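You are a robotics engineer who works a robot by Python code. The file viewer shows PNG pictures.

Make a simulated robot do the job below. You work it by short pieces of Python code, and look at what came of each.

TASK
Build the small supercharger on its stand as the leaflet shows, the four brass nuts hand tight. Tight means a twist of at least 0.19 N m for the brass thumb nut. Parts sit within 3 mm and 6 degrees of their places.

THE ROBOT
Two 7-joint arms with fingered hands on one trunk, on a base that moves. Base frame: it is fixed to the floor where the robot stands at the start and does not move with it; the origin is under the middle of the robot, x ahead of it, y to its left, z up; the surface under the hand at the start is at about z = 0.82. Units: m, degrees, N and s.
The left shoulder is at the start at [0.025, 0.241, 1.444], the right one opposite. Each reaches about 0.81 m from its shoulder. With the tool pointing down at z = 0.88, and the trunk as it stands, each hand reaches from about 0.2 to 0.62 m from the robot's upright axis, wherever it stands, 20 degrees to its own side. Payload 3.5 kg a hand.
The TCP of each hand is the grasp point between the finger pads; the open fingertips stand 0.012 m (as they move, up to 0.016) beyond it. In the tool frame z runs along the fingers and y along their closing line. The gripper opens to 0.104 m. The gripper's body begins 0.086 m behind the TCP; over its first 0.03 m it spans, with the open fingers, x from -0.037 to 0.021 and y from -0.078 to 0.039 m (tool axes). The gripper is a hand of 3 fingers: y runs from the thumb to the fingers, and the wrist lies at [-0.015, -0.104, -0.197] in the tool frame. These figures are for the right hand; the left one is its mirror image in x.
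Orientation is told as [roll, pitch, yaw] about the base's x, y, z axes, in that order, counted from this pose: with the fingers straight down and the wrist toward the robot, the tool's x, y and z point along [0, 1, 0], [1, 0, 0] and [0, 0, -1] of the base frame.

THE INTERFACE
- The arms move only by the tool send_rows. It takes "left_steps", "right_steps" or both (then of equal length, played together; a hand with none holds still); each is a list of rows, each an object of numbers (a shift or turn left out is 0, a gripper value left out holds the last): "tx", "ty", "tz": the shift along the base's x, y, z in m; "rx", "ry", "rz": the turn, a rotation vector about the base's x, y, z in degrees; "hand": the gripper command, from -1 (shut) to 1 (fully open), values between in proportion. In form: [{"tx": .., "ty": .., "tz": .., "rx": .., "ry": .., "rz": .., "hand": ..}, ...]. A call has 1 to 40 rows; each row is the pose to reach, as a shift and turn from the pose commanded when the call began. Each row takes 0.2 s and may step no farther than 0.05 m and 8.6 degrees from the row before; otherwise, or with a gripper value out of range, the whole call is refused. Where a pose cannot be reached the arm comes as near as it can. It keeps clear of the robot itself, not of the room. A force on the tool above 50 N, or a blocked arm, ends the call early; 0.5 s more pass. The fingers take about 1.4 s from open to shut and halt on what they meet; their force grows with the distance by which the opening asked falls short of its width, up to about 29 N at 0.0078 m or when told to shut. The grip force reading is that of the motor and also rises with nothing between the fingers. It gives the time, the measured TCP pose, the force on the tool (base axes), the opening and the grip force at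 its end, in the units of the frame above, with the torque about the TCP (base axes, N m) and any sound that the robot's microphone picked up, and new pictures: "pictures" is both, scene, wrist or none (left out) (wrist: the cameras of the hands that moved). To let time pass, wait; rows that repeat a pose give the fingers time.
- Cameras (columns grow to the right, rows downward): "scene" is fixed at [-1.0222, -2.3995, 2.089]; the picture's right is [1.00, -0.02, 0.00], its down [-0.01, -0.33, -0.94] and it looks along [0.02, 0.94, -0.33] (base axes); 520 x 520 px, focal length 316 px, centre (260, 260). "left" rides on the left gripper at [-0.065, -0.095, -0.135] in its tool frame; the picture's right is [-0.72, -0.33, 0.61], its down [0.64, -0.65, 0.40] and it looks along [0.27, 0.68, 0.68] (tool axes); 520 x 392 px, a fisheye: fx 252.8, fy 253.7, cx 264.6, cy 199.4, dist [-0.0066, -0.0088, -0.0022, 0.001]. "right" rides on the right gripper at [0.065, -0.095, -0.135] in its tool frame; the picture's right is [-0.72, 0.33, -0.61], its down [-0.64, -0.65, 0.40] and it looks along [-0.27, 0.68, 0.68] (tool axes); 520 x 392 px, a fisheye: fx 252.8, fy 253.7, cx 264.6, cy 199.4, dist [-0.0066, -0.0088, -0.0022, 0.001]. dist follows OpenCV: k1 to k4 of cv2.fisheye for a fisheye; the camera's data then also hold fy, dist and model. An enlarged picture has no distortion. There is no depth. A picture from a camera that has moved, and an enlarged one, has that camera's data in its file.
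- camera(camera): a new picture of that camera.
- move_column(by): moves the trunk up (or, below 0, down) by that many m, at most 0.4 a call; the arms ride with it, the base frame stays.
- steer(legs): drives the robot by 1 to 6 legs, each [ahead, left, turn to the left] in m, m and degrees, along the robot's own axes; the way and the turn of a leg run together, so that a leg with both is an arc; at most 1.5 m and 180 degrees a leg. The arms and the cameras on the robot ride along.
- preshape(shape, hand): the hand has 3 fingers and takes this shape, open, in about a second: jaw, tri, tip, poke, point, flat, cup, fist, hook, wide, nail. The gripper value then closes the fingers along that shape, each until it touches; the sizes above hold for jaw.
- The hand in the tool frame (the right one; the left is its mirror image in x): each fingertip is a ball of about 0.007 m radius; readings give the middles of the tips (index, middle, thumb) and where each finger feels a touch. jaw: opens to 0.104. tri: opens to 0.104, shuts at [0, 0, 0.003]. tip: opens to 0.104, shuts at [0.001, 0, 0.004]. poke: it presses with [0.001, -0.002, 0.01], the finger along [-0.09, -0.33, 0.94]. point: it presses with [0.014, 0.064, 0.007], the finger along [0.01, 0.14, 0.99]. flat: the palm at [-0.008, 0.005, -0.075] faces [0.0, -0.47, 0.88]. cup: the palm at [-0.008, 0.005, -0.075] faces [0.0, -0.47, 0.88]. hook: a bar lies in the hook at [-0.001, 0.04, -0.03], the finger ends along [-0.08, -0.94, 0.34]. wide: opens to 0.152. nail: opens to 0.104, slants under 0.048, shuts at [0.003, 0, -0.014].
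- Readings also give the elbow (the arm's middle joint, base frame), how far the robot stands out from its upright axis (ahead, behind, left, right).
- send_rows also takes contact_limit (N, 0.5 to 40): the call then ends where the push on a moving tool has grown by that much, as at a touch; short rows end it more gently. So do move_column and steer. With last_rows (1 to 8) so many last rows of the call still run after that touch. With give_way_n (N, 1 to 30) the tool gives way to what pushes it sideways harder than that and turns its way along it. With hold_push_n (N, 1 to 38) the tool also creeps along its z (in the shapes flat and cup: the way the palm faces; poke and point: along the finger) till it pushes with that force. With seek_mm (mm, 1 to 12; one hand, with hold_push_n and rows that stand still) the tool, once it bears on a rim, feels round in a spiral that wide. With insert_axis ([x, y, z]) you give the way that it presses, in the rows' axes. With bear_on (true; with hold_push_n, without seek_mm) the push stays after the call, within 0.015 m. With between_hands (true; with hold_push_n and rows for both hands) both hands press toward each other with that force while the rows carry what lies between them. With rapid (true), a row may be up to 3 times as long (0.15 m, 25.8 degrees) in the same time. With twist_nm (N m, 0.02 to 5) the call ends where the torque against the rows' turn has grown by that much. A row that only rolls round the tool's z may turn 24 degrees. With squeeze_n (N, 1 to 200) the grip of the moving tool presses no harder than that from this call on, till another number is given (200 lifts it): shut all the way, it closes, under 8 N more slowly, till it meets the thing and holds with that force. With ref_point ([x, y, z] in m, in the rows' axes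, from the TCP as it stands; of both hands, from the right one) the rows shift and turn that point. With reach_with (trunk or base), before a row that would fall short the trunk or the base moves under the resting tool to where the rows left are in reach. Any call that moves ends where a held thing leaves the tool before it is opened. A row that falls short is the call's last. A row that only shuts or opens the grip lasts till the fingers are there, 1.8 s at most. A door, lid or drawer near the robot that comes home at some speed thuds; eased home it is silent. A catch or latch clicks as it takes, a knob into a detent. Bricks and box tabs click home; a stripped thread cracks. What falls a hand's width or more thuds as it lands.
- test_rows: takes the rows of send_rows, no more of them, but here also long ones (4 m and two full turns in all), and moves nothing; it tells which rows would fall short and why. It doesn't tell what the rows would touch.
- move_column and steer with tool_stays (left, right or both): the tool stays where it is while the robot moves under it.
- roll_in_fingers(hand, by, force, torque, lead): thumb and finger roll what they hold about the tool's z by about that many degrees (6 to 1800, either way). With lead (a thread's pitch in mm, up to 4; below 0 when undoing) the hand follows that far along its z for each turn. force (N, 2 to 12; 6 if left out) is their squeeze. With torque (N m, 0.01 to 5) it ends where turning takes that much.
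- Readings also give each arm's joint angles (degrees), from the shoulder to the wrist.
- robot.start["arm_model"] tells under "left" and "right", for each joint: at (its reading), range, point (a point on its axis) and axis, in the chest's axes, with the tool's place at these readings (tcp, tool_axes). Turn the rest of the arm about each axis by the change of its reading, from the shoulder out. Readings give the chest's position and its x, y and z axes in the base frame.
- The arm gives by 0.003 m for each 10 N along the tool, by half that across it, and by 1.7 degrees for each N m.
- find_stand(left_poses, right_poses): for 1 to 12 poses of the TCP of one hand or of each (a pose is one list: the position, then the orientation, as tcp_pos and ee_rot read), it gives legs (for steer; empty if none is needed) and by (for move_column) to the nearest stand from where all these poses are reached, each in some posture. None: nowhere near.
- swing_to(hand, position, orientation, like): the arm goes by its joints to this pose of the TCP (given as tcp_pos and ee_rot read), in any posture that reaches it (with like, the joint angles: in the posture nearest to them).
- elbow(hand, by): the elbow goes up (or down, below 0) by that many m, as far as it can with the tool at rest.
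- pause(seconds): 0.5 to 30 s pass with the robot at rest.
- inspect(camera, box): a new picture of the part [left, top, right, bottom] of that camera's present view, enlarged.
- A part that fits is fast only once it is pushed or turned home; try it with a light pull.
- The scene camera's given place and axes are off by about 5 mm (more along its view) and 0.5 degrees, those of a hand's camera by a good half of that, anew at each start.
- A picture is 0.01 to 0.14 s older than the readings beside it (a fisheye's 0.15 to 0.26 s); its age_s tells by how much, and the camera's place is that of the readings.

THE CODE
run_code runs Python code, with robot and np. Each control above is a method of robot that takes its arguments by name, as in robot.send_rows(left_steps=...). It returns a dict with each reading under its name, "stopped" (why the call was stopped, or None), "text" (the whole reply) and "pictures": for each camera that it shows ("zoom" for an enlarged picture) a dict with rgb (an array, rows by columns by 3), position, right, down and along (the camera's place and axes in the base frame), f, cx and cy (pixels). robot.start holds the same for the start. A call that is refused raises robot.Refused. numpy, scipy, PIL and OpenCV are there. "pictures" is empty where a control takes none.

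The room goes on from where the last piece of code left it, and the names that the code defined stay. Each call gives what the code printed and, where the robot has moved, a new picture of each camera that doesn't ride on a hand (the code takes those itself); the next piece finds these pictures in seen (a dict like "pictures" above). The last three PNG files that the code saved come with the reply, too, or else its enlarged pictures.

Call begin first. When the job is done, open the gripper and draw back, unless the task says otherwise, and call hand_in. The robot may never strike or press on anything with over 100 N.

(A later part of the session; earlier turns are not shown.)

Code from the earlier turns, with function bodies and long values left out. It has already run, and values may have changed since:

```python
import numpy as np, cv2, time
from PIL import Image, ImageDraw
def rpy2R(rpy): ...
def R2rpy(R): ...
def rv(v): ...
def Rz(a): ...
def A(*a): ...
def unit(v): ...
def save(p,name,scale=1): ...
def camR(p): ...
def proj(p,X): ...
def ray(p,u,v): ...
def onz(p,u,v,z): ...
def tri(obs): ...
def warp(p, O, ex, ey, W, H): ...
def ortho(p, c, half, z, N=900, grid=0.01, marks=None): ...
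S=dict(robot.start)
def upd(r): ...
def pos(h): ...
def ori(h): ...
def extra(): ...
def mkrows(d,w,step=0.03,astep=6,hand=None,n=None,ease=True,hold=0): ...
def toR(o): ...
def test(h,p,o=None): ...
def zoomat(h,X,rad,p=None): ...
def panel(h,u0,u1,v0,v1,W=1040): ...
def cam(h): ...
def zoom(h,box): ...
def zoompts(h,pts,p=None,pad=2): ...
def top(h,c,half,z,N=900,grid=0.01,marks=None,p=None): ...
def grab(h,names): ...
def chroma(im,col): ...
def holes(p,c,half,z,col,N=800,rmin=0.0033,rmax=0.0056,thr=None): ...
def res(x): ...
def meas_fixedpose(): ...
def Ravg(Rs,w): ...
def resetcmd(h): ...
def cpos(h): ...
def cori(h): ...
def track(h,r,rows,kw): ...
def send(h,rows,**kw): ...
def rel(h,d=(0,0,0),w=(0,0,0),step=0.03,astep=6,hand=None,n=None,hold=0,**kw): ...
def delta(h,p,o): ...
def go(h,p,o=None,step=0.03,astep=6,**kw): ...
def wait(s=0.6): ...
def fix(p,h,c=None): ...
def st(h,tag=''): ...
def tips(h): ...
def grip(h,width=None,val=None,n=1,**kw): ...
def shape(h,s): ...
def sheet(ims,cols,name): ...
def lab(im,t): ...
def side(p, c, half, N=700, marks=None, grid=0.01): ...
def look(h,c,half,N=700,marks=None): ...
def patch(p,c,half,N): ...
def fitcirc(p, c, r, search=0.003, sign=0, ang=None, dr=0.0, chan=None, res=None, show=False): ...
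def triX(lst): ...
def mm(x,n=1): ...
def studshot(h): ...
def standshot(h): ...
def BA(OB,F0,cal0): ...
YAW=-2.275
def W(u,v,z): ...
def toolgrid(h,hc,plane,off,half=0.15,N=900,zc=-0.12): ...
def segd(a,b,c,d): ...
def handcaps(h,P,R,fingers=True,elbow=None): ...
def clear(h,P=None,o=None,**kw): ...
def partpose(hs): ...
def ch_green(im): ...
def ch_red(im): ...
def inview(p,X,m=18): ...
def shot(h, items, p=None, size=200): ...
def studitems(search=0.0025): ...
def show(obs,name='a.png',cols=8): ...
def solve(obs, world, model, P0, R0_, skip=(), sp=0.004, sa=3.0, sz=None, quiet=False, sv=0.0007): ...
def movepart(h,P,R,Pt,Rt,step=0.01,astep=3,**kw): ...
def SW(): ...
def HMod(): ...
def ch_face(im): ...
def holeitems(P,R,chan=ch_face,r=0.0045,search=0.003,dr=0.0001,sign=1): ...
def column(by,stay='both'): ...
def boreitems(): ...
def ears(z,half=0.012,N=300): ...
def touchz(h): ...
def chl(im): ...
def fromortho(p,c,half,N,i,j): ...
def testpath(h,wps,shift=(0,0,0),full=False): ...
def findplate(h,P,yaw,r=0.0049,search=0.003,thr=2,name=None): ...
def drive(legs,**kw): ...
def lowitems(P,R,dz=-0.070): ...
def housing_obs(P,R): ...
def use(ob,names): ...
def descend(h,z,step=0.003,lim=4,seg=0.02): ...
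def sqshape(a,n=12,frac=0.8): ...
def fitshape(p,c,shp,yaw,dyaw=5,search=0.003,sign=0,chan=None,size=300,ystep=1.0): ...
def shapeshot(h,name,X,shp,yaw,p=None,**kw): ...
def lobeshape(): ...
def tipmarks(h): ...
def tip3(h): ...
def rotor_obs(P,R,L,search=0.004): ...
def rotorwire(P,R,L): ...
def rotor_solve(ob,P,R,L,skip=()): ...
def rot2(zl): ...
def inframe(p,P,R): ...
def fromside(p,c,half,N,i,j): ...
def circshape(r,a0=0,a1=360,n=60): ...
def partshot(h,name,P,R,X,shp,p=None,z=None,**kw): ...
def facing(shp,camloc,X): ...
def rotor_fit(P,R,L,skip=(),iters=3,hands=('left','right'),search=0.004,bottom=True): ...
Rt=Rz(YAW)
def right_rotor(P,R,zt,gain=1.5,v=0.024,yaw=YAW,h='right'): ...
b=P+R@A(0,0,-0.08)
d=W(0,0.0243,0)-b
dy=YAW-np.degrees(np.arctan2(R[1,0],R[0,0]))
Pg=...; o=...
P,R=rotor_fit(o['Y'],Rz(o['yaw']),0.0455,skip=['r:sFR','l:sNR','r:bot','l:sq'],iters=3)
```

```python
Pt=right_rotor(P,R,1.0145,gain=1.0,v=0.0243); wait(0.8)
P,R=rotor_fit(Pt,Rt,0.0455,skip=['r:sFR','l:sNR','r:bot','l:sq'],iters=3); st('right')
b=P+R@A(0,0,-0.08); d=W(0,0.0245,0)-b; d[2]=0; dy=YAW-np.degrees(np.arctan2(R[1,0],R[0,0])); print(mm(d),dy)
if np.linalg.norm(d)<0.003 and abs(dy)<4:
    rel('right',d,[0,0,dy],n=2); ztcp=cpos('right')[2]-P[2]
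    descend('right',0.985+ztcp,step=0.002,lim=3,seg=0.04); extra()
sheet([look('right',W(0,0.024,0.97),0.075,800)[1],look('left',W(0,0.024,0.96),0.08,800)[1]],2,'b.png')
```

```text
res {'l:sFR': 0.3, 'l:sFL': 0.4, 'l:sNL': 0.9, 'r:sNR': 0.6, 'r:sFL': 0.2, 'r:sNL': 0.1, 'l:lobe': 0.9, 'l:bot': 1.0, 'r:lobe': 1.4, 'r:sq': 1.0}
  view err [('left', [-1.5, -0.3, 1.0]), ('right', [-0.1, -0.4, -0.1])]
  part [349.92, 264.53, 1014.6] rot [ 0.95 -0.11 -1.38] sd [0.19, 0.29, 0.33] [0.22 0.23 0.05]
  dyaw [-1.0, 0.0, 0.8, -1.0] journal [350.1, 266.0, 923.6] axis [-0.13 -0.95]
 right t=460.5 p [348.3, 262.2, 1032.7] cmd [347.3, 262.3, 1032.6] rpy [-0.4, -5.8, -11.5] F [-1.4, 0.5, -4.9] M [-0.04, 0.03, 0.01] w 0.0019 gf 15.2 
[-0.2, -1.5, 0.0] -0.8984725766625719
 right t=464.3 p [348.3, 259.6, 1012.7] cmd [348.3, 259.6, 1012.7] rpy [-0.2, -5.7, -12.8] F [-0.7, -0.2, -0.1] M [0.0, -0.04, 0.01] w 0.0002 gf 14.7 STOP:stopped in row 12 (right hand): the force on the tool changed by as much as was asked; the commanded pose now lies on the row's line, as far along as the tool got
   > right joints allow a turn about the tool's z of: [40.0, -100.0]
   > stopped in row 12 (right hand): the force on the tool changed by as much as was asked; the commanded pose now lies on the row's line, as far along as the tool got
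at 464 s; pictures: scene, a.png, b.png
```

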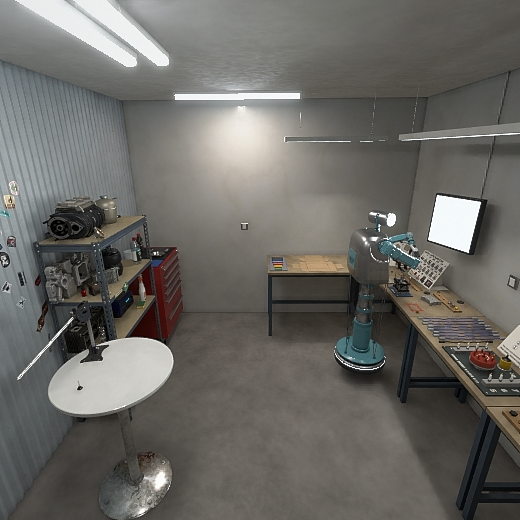

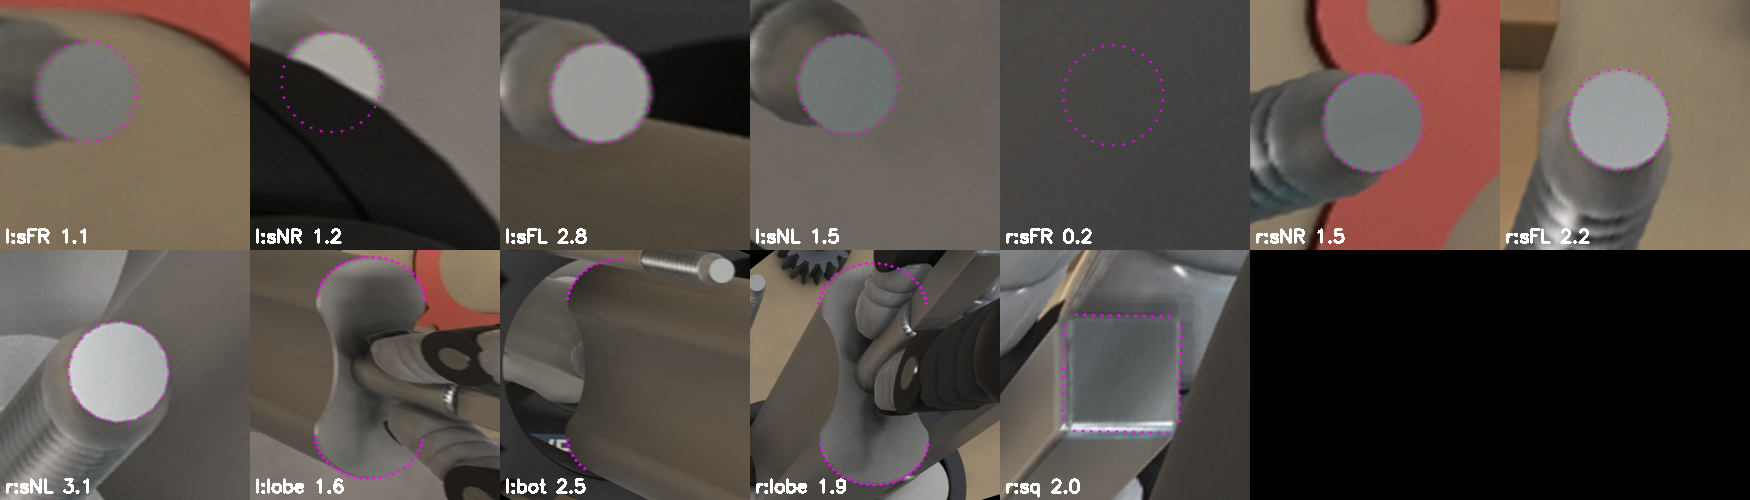

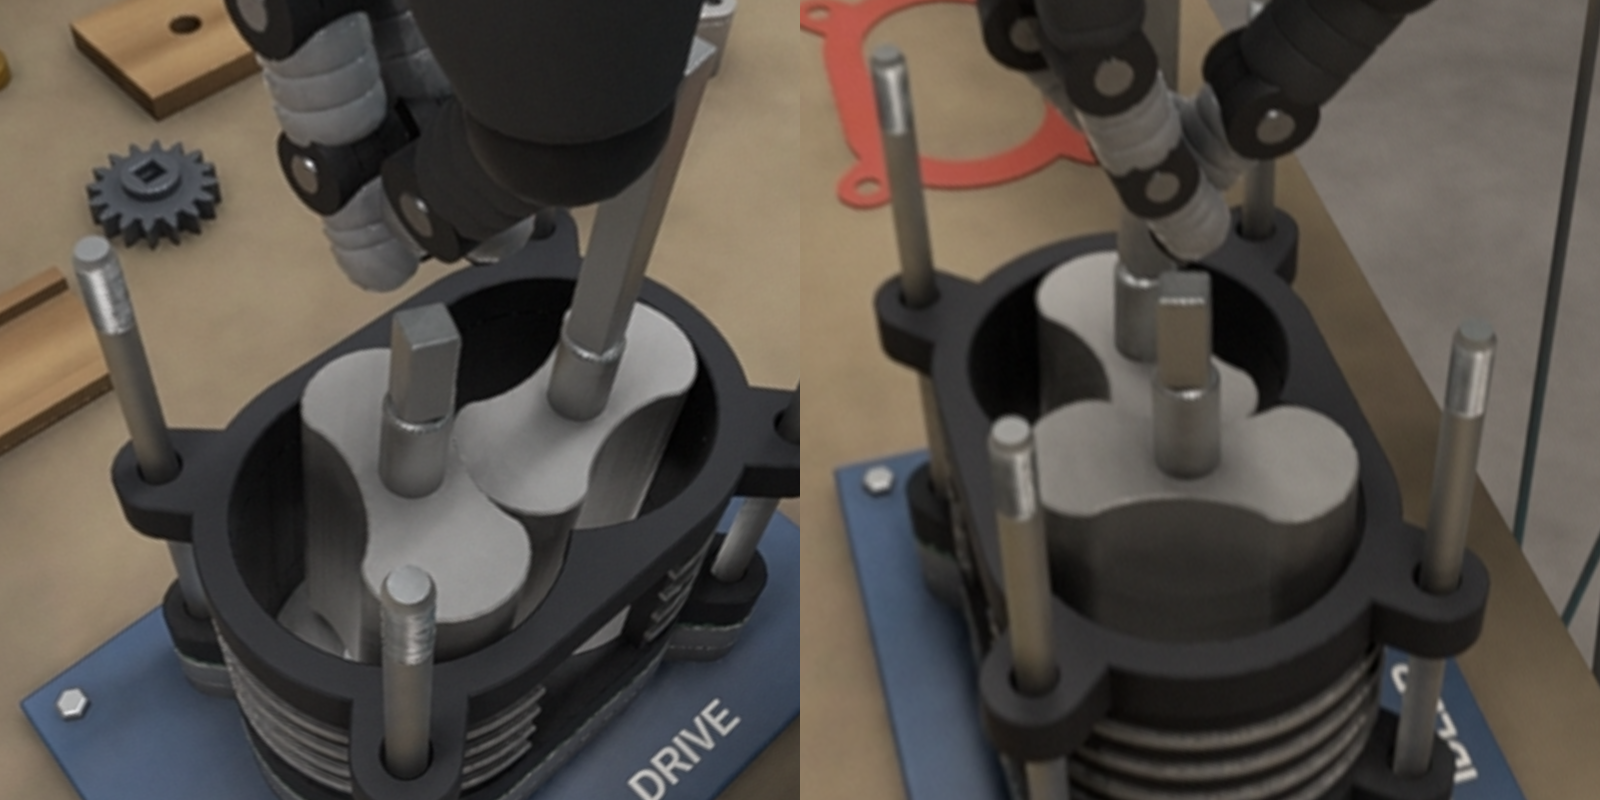

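```python
print(S['text'][-400:])
rel('right',[0,0,0.05],step=0.01); shape('right','tip'); grip('right',0.05,n=2,squeeze_n=200)
go('right',W(0.01,-0.02,1.08),[0,5,5]); go('left',[0.47,0.42,1.10],[0,10,-65]); wait(0.8)
def both_rotors(z=0.9318):
    out={}; ims=[]
    for nm,v,L,y0 in (('D',-0.024,0.096,88),('I',0.024,0.0455,-2)):
        o=shapeshot('left','lobe',W(0,v,z),lobeshape(),y0,dyaw=20,search=0.003,ystep=2); print(nm,mm(o['Y']),o['yaw'])
        P,R=rotor_fit(o['Y'],Rz(o['yaw']),L,bottom=False,iters=2,search=0.003); out[nm]=(P,R); ims.append(np.array(Image.open('a.png')))
    sheet(ims,1,'a.png'); return out
rr=both_rotors()
sheet([look('right',W(0,0.0,0.95),0.08,800)[1],look('left',W(0,0.0,0.95),0.08,800)[1]],2,'b.png')
```

```text
(down, up): [-0.438, 0.316]
robot x, y, heading: [0.0018, 0.1608, 0.3]
stands out: [0.564, 0.24, 0.491, 0.301]
chest position: [0.0148, 0.1634, 1.3445]
chest axes: [[0.999, 0.0041, -0.0436], [-0.0041, 1.0, 0.0], [0.0436, 0.0002, 0.999]]
stopped in row 12 (right hand): the force on the tool changed by as much as was asked; the commanded pose now lies on the row's line, as far along as the tool got
D [348.0, 217.6, 931.8] 96.0
  res {'l:sFR': 0.6, 'l:sNR': 0.4, 'l:sFL': 0.3, 'l:sNL': 0.1, 'r:sFR': 0.5, 'r:sNR': 0.2, 'r:sFL': 0.4, 'r:sNL': 0.1, 'l:lobe': 1.7, 'l:sq': 0.7, 'r:lobe': 1.4, 'r:sq': 0.4}
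  view err [('left', [-0.4, -0.7, 0.6]), ('right', [0.1, 0.2, 0.7])]
  part [348.24, 216.56, 932.22] rot [-0.39 -0.21 93.3 ] sd [0.25, 0.27, 0.4] [0.17 0.17 0.05]
  dyaw [1.4, 2.0, -2.0, 1.4] journal [348.8, 216.9, 841.2] axis [-0.37 -0.23]
I [351.2, 262.4, 931.8] -11.200000000000001
  res {'l:sFR': 1.2, 'l:sNR': 1.1, 'l:sFL': 1.4, 'l:sNL': 1.3, 'r:sFR': 1.3, 'r:sNR': 0.8, 'r:sFL': 1.4, 'r:sNL': 1.1, 'l:lobe': 6.6, 'l:sq': 6.9, 'r:lobe': 3.7, 'r:sq': 6.0}
  view err [('left', [-0.3, -1.0, 0.6]), ('right', [0.0, 0.3, 0.7])]
  part [353.28, 262.12, 935.12] rot [ -3.     1.1  -14.69] sd [0.46, 0.26, 0.6] [0.74 0.61 0.05]
  dyaw [-5.6, 2.0, -5.6, -2.0] journal [350.4, 258.0, 844.3] axis [1.82 2.63]
at 471 s; pictures: scene, a.png, b.png
```

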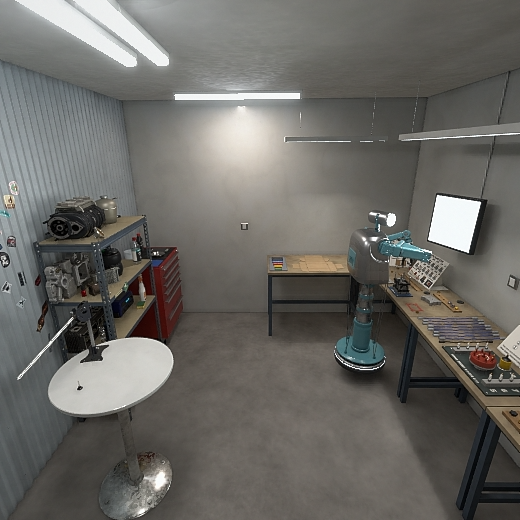

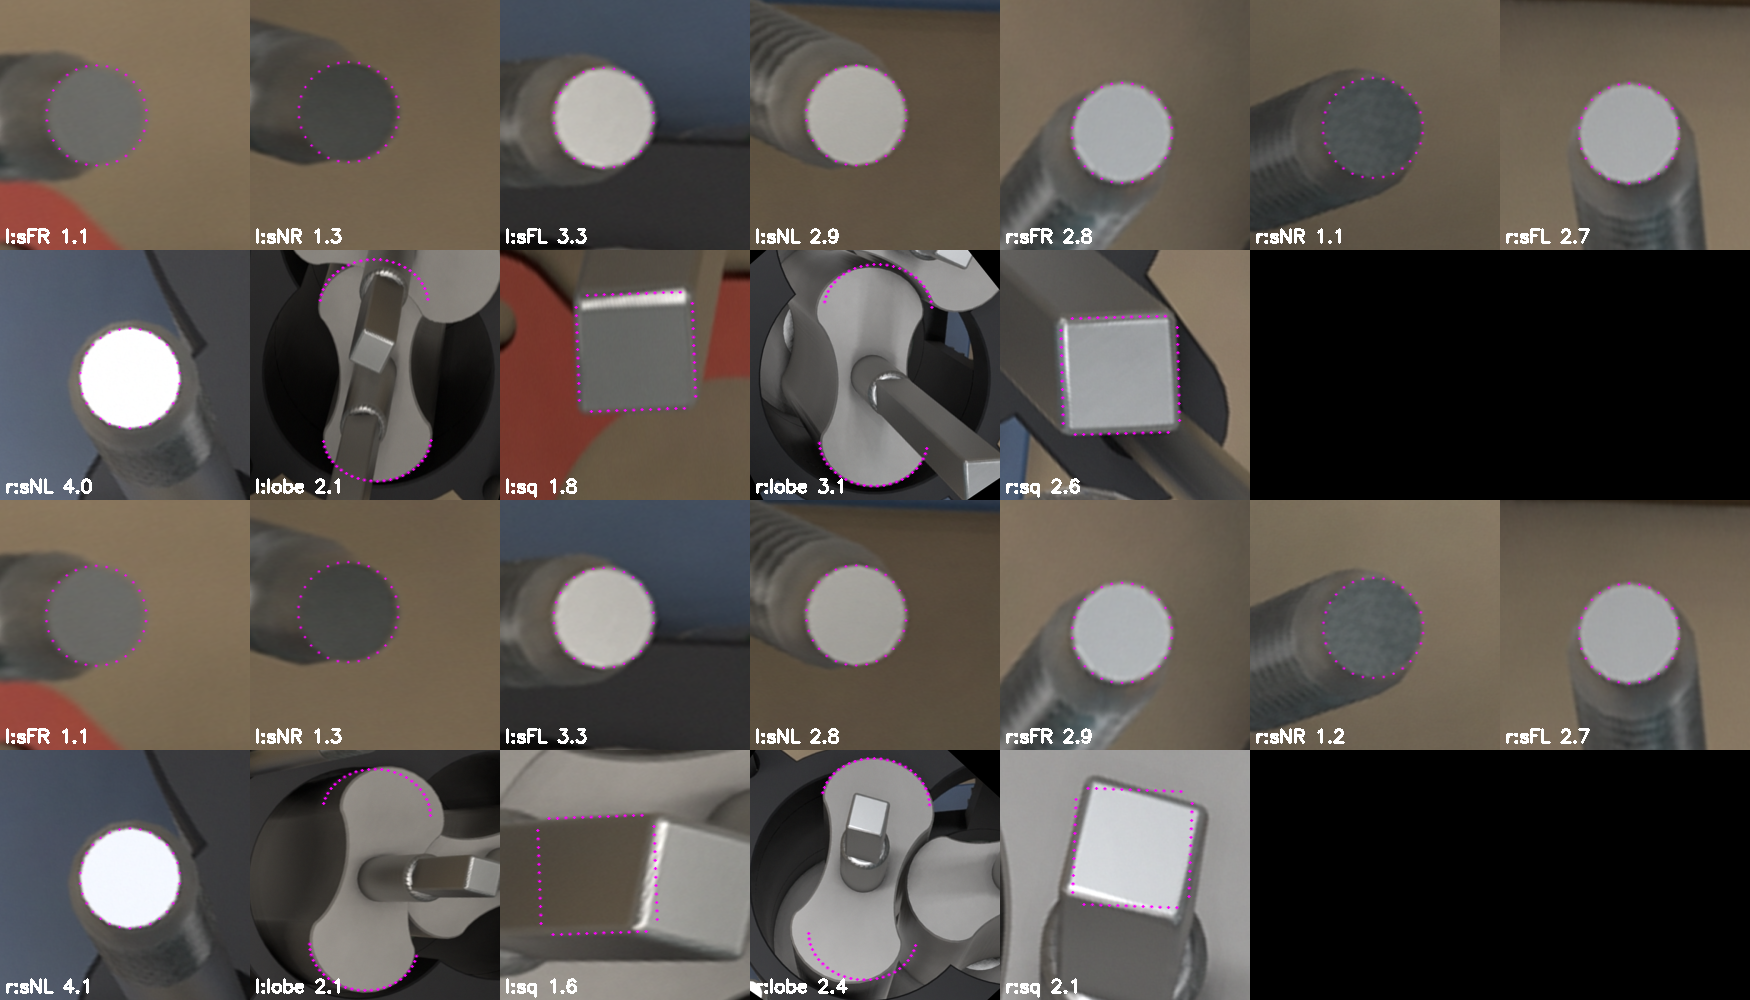

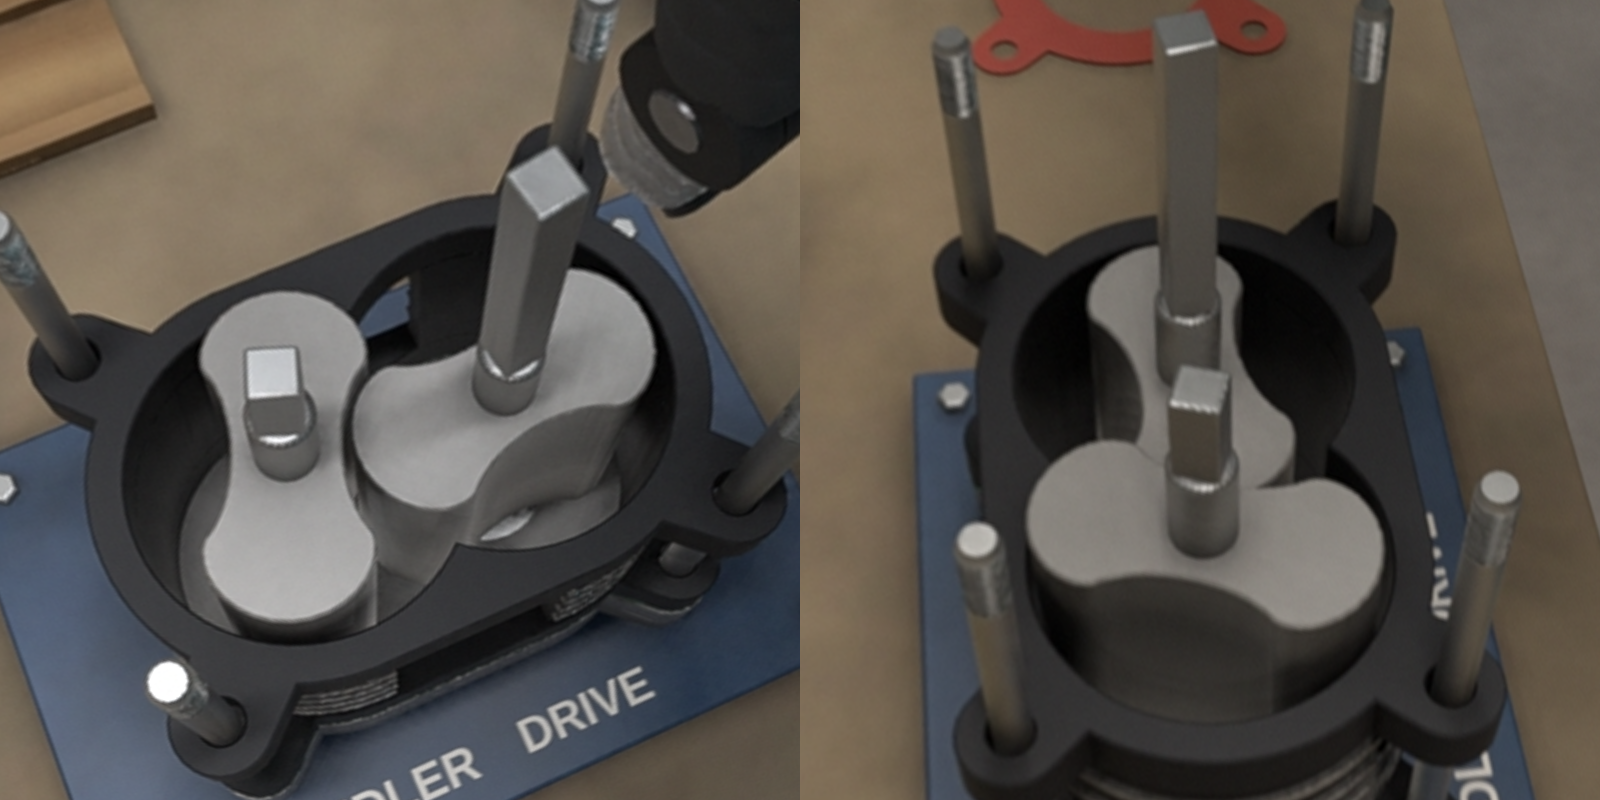

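```python
c_=W(0,0,0.95); zr=look('right',c_,0.08,800)[0]; zl=look('left',c_,0.08,800)[0]
T1,e1=triX([fromside(zr,c_,0.08,800,272,372),fromside(zl,c_,0.08,800,402,388)]); print(mm(T1),mm(e1))
P,R=rotor_fit(T1-A(0,0,0.0455),Rz(-24),0.0455,bottom=False,iters=4,search=0.003)
```

```text
[352.5, 263.1, 986.0] [0.3, 0.3]
  res {'l:sFR': 0.4, 'l:sNR': 0.3, 'l:sFL': 0.3, 'l:sNL': 0.3, 'r:sFR': 0.5, 'r:sNR': 0.2, 'r:sFL': 0.3, 'r:sNL': 0.2, 'l:lobe': 0.5, 'l:sq': 1.0, 'r:lobe': 0.3, 'r:sq': 0.9}
  view err [('left', [-0.3, -0.8, 0.4]), ('right', [0.0, 0.2, 0.6])]
  part [351.84, 264.43, 942.74] rot [  0.6    1.17 -22.49] sd [0.2, 0.23, 0.41] [0.31 0.31 0.05]
  dyaw [-0.2, -0.2, 0.2, -0.0] journal [350.5, 266.0, 851.8] axis [ 0.85 -1.01]
at 471 s; pictures: a.png
```

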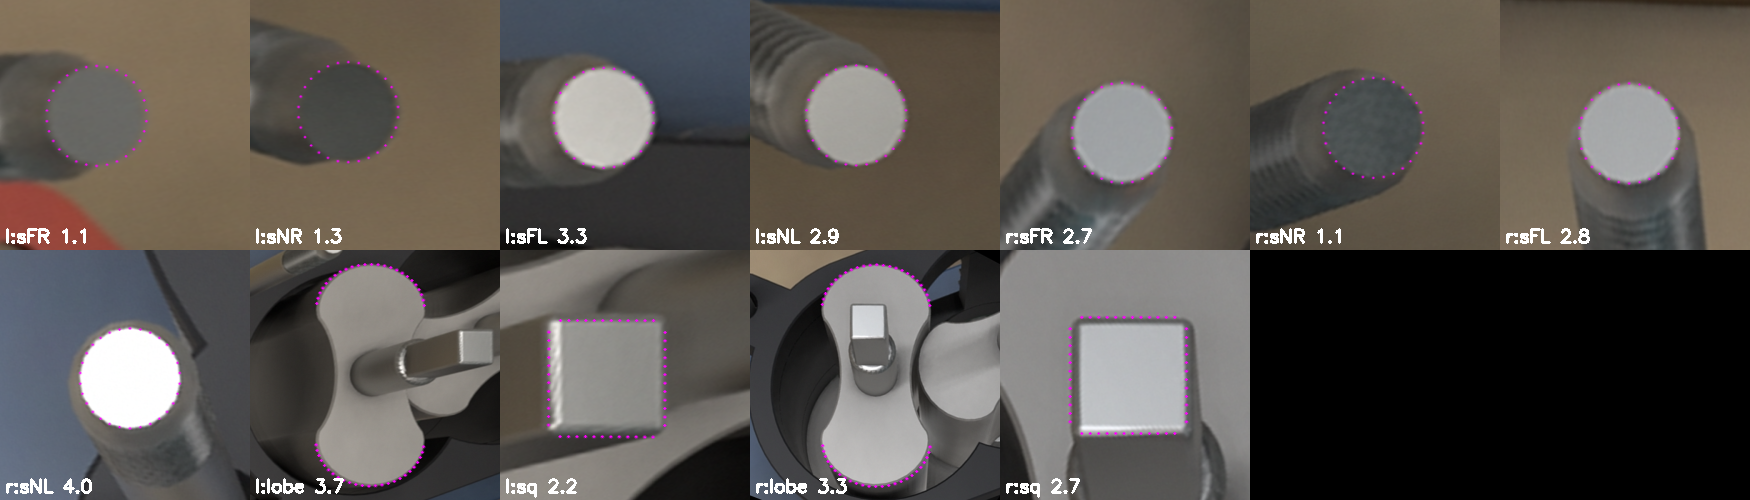

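```python
T1=P+R@A(0,0,0.036); yI=-22.5
grip('right',0.028,n=2)
go('right',[T1[0]+0.0008,T1[1],1.06],[0,0,yI],step=0.015); go('right',[T1[0]+0.0008,T1[1],1.012],step=0.006,contact_limit=3); print(clear('right',T1+A(0,0,0.004),fingers=False))
go('right',[T1[0]+0.0008,T1[1],T1[2]+0.003],step=0.004,contact_limit=3); wait(); st('right'); extra()
sheet([look('right',T1,0.04,700,marks=tip3('right'))[1],look('left',T1,0.04,700,marks=tip3('right'))[1]],2,'b.png')
```

```text
[(23, 'palm', 'shaft'), (57, 'palm', 'FL'), (65, 'palm', 'NL')]
 right t=479.5 p [352.9, 265.0, 982.6] cmd [353.1, 264.0, 981.8] rpy [0.1, -0.1, -22.3] F [-0.4, 0.3, 0.1] M [-0.01, -0.01, -0.01] w 0.0264 gf 0.0
at 479 s; pictures: scene, b.png
```

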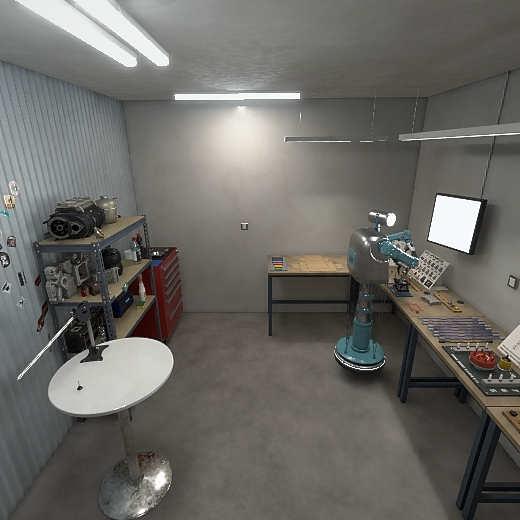

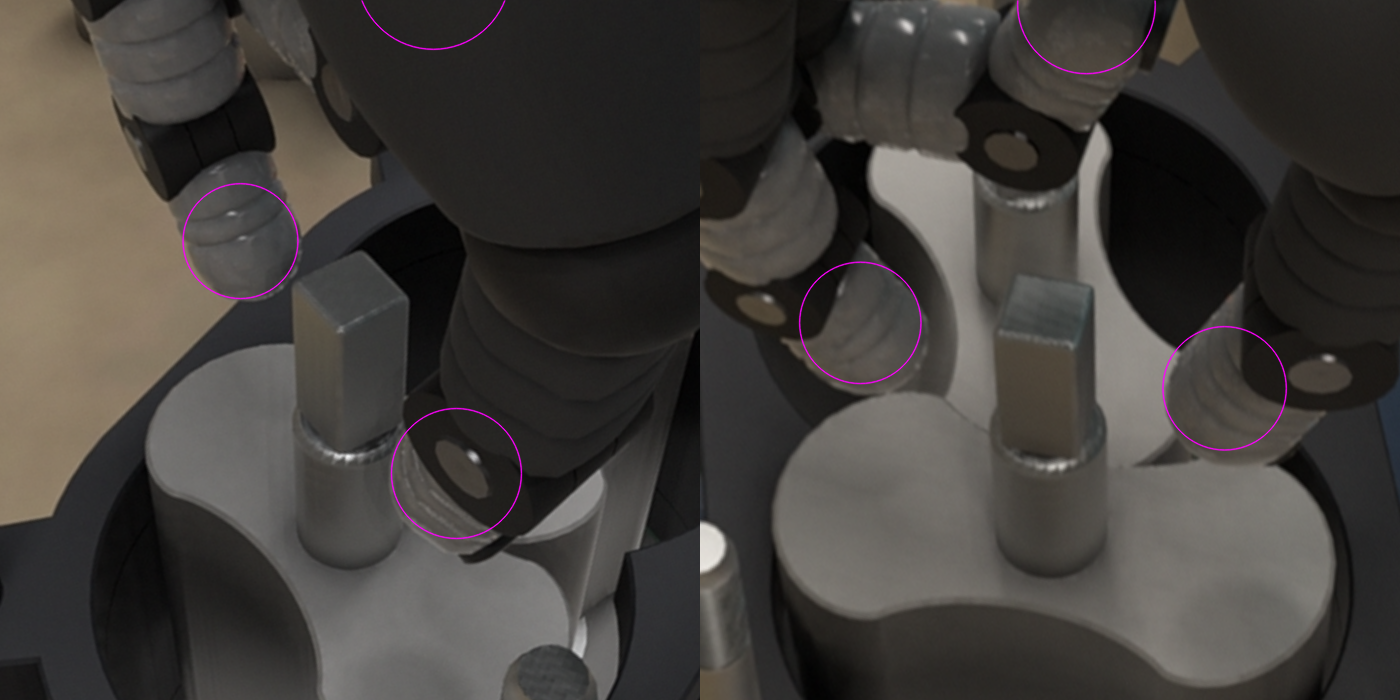

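```python
rel('right',[0,0,-0.002])
grip('right',0.016,n=2); grip('right',val=-1,squeeze_n=13); wait(); st('right'); extra()
tt=touchz('right').mean(0); cur=cpos('right')+cori('right')@A(tt[0],tt[1],0); d=W(0,0.024,0)-cur; d[2]=0; print(mm(d))
rel('right',d,[0,0,17],astep=3); st('right')
rel('right',[0,0,0.003],step=0.001); wait(); st('right'); extra()
o=shapeshot('left','lobe',W(0,0.024,0.944),lobeshape(),-5,dyaw=14,search=0.003,ystep=2); print(mm(o['Y']),o['yaw'])
P,R=rotor_fit(o['Y'],Rz(o['yaw']),0.0445,bottom=False,iters=3,search=0.003,skip=['r:sFR','l:sNR'])
```

```text
right t=483.1 p [352.4, 264.4, 980.6] cmd [353.1, 264.0, 979.8] rpy [0.1, -0.1, -22.3] F [-0.9, -0.1, -0.2] M [0.02, 0.11, -0.05] w 0.003 gf 13.3 
   > right_touch: [[0.0025, 0.0044, 0.0028], -, [-0.0001, -0.0046, 0.0017]]
Traceback (most recent call last):
  File "code84", line 4, in <module>
    tt=touchz('right').mean(0); cur=cpos('right')+cori('right')@A(tt[0],tt[1],0); d=W(0,0.024,0)-cur; d[2]=0; print(mm(d))
       ~~~~~~^^^^^^^^^
  File "code38", line 3, in touchz
    t=np.array(S.get(h+'_touch',[])) if (h+'_touch') in S['text'] else np.zeros((0,3))
      ~~~~~~~~^^^^^^^^^^^^^^^^^^^^^^
ValueError: setting an array element with a sequence. The requested array has an inhomogeneous shape after 1 dimensions. The detected shape was (3,) + inhomogeneous part.
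at 483 s; pictures: scene
```

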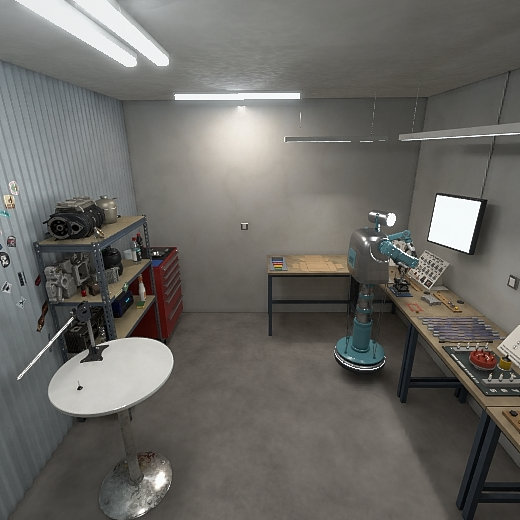

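```python
def touchz(h):
    if (h+'_touch') not in S['text']: return np.zeros((0,3))
    return np.array([t for t in S[h+'_touch'] if t is not None and not isinstance(t,str) and len(t)==3],float)
tt=touchz('right').mean(0); cur=cpos('right')+cori('right')@A(tt[0],tt[1],0); d=W(0,0.024,0)-cur; d[2]=0; print(mm(d))
rel('right',d,[0,0,17],astep=3); st('right')
rel('right',[0,0,0.003],step=0.001); wait(); st('right'); extra()
o=shapeshot('left','lobe',W(0,0.024,0.944),lobeshape(),-5,dyaw=14,search=0.003,ystep=2); print(mm(o['Y']),o['yaw'])
P,R=rotor_fit(o['Y'],Rz(o['yaw']),0.0445,bottom=False,iters=3,search=0.003,skip=['r:sFR','l:sNR'])
```

```text
[-3.6, -1.2, 0.0]
 right t=484.5 p [349.9, 263.0, 980.1] cmd [349.6, 262.8, 979.9] rpy [0.2, -0.3, -5.5] F [0.3, -0.6, 0.3] M [-0.02, -0.03, 0.0] w 0.0028 gf 13.5 
 right t=485.9 p [349.8, 262.9, 981.8] cmd [349.6, 262.8, 982.9] rpy [0.1, -0.1, -5.6] F [-1.0, 0.6, -3.5] M [0.03, -0.01, 0.0] w 0.0028 gf 13.1 
   > right_touch: [[0.0021, 0.0051, 0.0029], -, [0.0002, -0.0048, 0.0018]]
[350.8, 265.9, 944.0] 2.1999999999999993
  res {'l:sFR': 3.3, 'l:sFL': 4.6, 'l:sNL': 3.7, 'r:sNR': 1.4, 'r:sFL': 0.4, 'r:sNL': 0.7, 'l:lobe': 3.9, 'l:sq': 7.3, 'r:lobe': 2.2, 'r:sq': 5.0}
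  view err [('left', [-0.7, -1.5, -0.5]), ('right', [0.2, -0.0, -0.4])]
  part [350.6, 262.16, 938.22] rot [0.63 0.87 1.92] sd [0.38, 0.37, 0.67] [0.52 0.5  0.05]
  dyaw [-0.8, -1.4, 2.4, -1.8] journal [349.2, 263.1, 847.2] axis [ 0.89 -0.6 ]
at 486 s; pictures: scene, a.png
```

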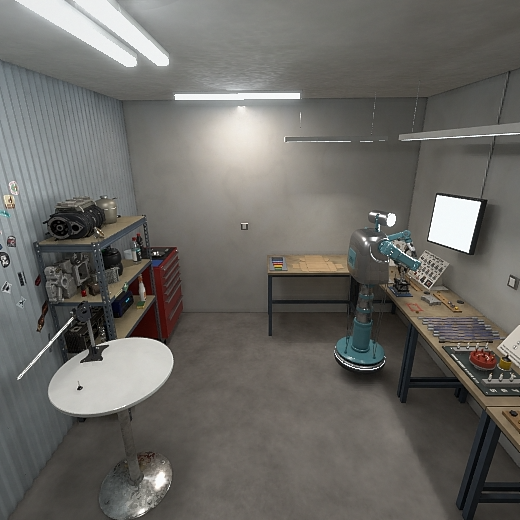

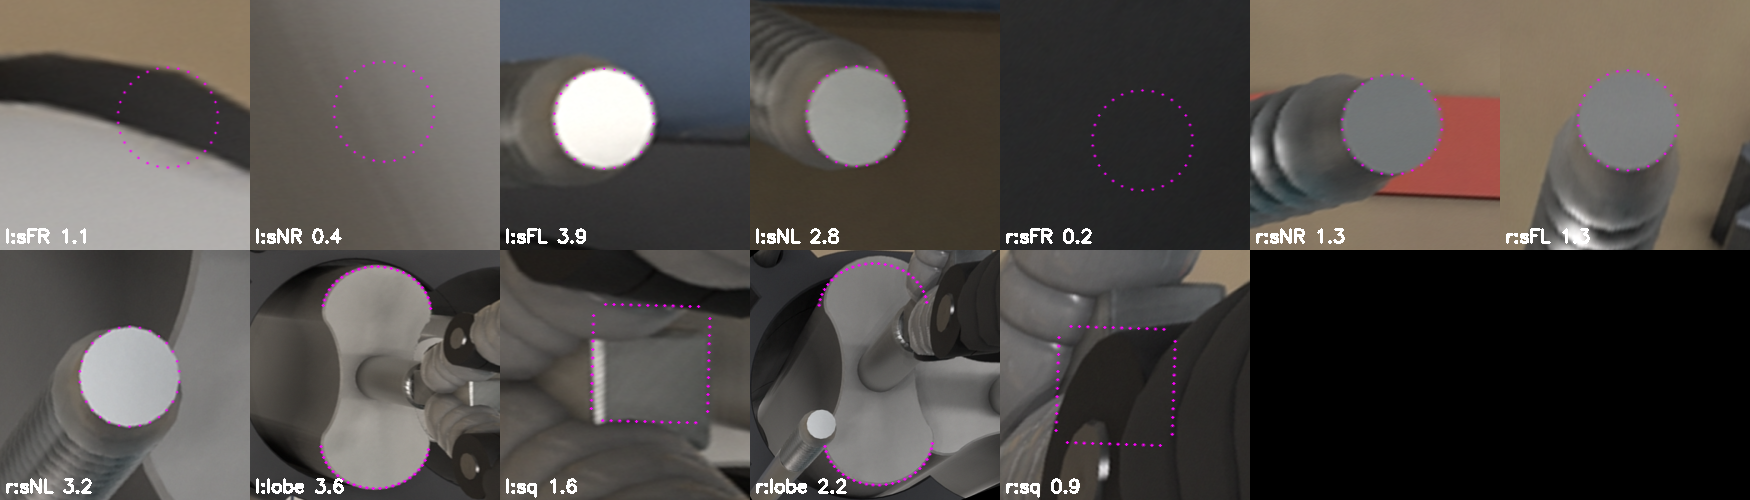

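```python
SK=['r:sFR','l:sNR','l:sFR','l:sq','r:sq']
P,R=rotor_fit(W(0,0.024,0.9435),Rz(1),0.0445,bottom=False,iters=2,search=0.004,skip=SK)
print('pinch',mm(cpos('right')+cori('right')@touchz('right').mean(0)))
d=W(0,0.024,0)-P; d[2]=0; print(mm(d))
rel('right',d*0.8+A(0,0,0.001),[0,0,-3],hold=1); wait(); st('right')
rel('right',[0,0,-0.016],step=0.001,contact_limit=5.5); wait(); st('right'); extra()
P,R=rotor_fit(W(0,0.024,cpos('right')[2]-0.038),Rz(-2),0.0445,bottom=False,iters=2,search=0.004,skip=SK)
```

```text
res {'l:sFL': 0.4, 'l:sNL': 0.2, 'r:sNR': 0.4, 'r:sFL': 0.4, 'r:sNL': 0.2, 'l:lobe': 0.2, 'r:lobe': 0.2}
  view err [('left', [-0.4, -0.7, 0.4]), ('right', [0.3, 0.1, -0.5])]
  part [350.0, 263.15, 942.44] rot [0.  0.  1.2] sd [0.26, 0.34, 0.61] [4.   4.   0.05]
  dyaw [0.2, 0.4] journal [350.0, 263.2, 851.4] axis [ 0. -0.]
pinch [349.8, 263.9, 980.5]
[-0.1, 0.7, 0.0]
 right t=487.2 p [350.2, 262.6, 982.8] cmd [349.6, 263.2, 983.7] rpy [0.0, -0.3, -8.1] F [-0.8, -0.8, -2.1] M [0.0, -0.03, 0.0] w 0.0028 gf 12.7 
 right t=489.6 p [349.5, 263.7, 980.6] cmd [349.5, 263.6, 980.6] rpy [0.0, -0.3, -8.1] F [-0.1, 0.2, 3.0] M [0.02, -0.05, -0.05] w 0.0024 gf 13.8 
   > right_touch: [[0.0019, 0.005, 0.0023], -, [0.0001, -0.005, 0.0029]]
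  res {'l:sFL': 0.3, 'l:sNL': 0.4, 'r:sNR': 0.5, 'r:sFL': 0.2, 'r:sNL': 0.2, 'l:lobe': 0.6, 'r:lobe': 0.5}
  view err [('left', [-0.4, -0.8, 0.5]), ('right', [-0.7, -0.2, 0.6])]
  part [349.79, 263.23, 942.41] rot [0.  0.  2.3] sd [0.26, 0.36, 0.63] [4.   4.   0.05]
  dyaw [-0.6, -0.0] journal [349.8, 263.2, 851.4] axis [-0.  0.]
at 490 s; pictures: scene, a.png
```

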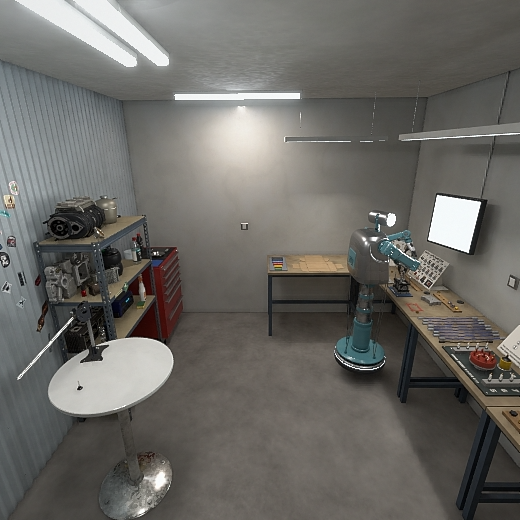

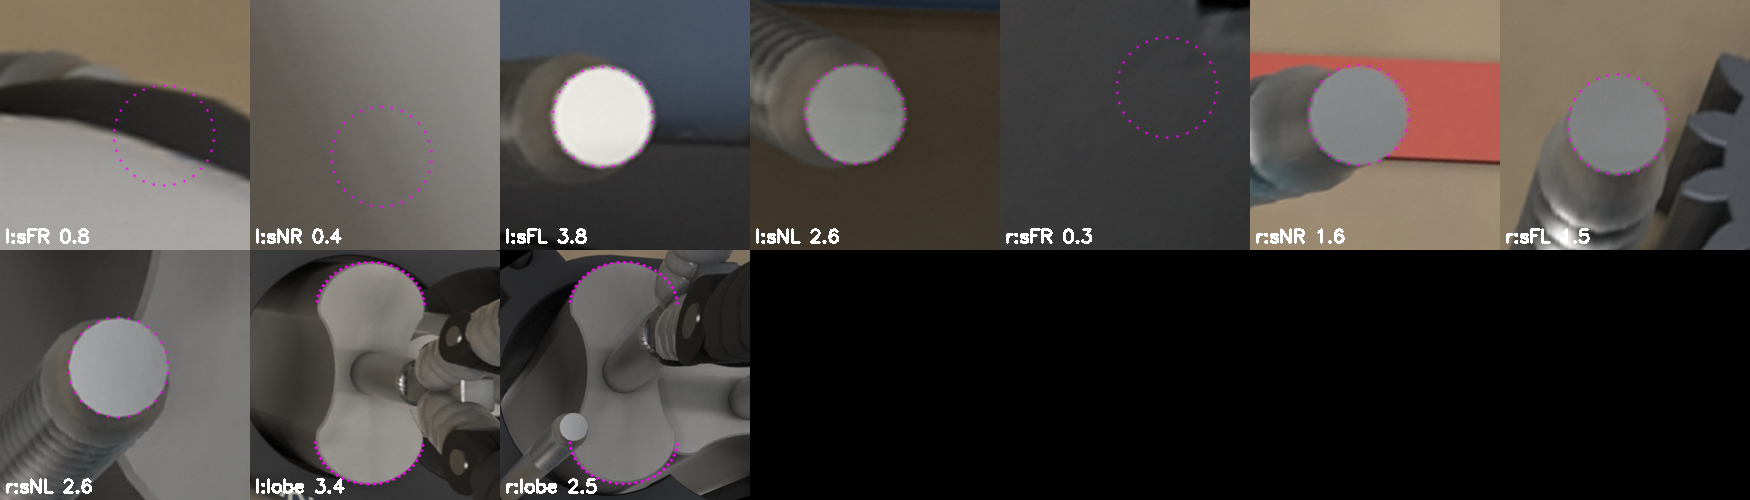

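```python
grip('right',val=-1,squeeze_n=18)
base=cpos('right').copy(); z0=base[2]
def tryseat(dx,dy):
    go('right',[base[0]+dx,base[1]+dy,z0+0.007],step=0.002); wait(0.7); Fh=S['right_wrist_force'][2]
    o=shapeshot('left','lobe',W(0,0.024,0.947),lobeshape(),0,dyaw=10,search=0.004,ystep=2); o2=shapeshot('right','lobe',W(0,0.024,0.947),lobeshape(),o['yaw'],dyaw=4,search=0.004)
    X,e=triX([(o['p'],o['Y']),(o2['p'],o2['Y'])])
    rel('right',[0,0,-0.020],step=0.001,contact_limit=6); 
    print((dx,dy),'hang F',Fh,'lobe',mm(X),round(o['yaw'],1),'stop z',mm(pos('right')),S['right_wrist_force'],S['right_width'],mm(touchz('right')))
    return pos('right')[2]<z0-0.005
ok=tryseat(0,0)
```

```text
(0, 0) hang F -4.0 lobe [349.3, 260.7, 938.6] -2.4 stop z [350.1, 264.4, 986.1] [1.4, 0.9, 1.2] 0.0038 [[0.6, 4.5, 3.0], [-0.4, -4.7, 1.9]]
at 494 s; pictures: scene, 1564_zoom.png, 1566_zoom.png
```

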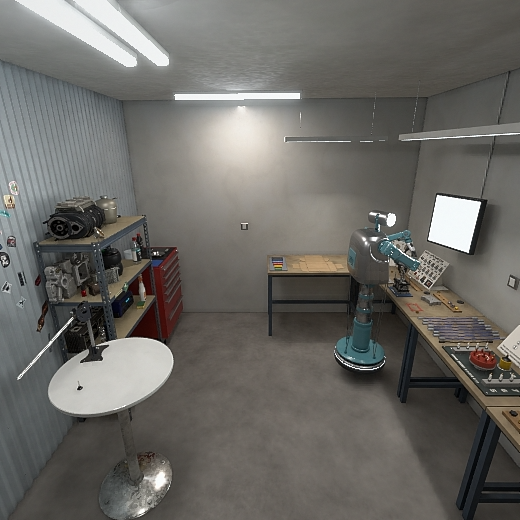

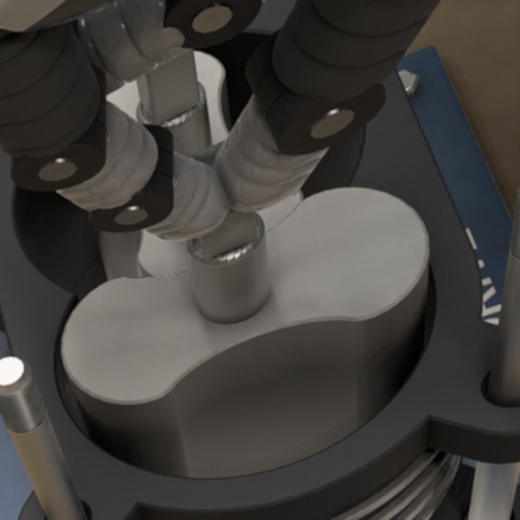

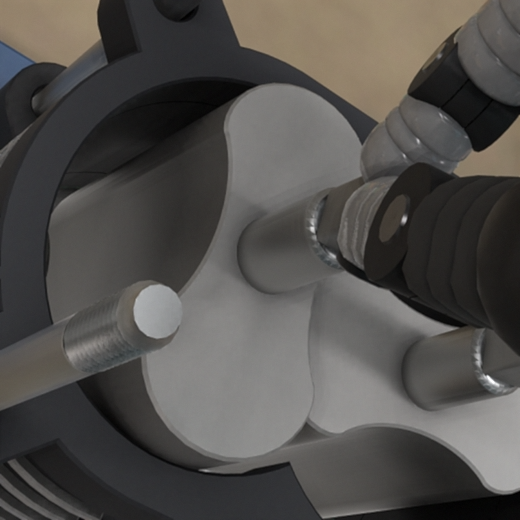

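```python
grip('right',0.006,n=2,squeeze_n=4); grip('right',0.028,n=3); rel('right',[0,0,0.03],step=0.006); go('right',W(0.0,0.0,1.075),[0,5,5]); wait()
c_=W(0,0.024,0.97); zr,i1=look('right',c_,0.05,700); zl,i2=look('left',c_,0.05,700); sheet([i1,i2],2,'b.png')
o=shapeshot('right','lobe',W(0,0.024,0.940),lobeshape(),0,dyaw=14,search=0.005,ystep=2)
P,R=rotor_fit(W(0,0.024,0.941),Rz(o['yaw']),0.0445,bottom=False,iters=4,search=0.004)
```

```text
res {'l:sFR': 0.4, 'l:sNR': 0.3, 'l:sFL': 0.2, 'l:sNL': 0.3, 'r:sFR': 0.5, 'r:sNR': 0.8, 'r:sFL': 0.5, 'r:sNL': 0.3, 'l:lobe': 0.7, 'l:sq': 1.1, 'r:lobe': 0.5, 'r:sq': 1.0}
  view err [('left', [-0.4, -0.9, 0.4]), ('right', [-0.1, -0.6, 0.2])]
  part [349.93, 263.65, 943.15] rot [2.38 0.81 1.12] sd [0.21, 0.24, 0.43] [0.32 0.32 0.05]
  dyaw [-0.0, 2.0, -0.0, 0.4] journal [348.6, 267.4, 852.2] axis [ 0.86 -2.36]
at 499 s; pictures: scene, b.png, a.png
```

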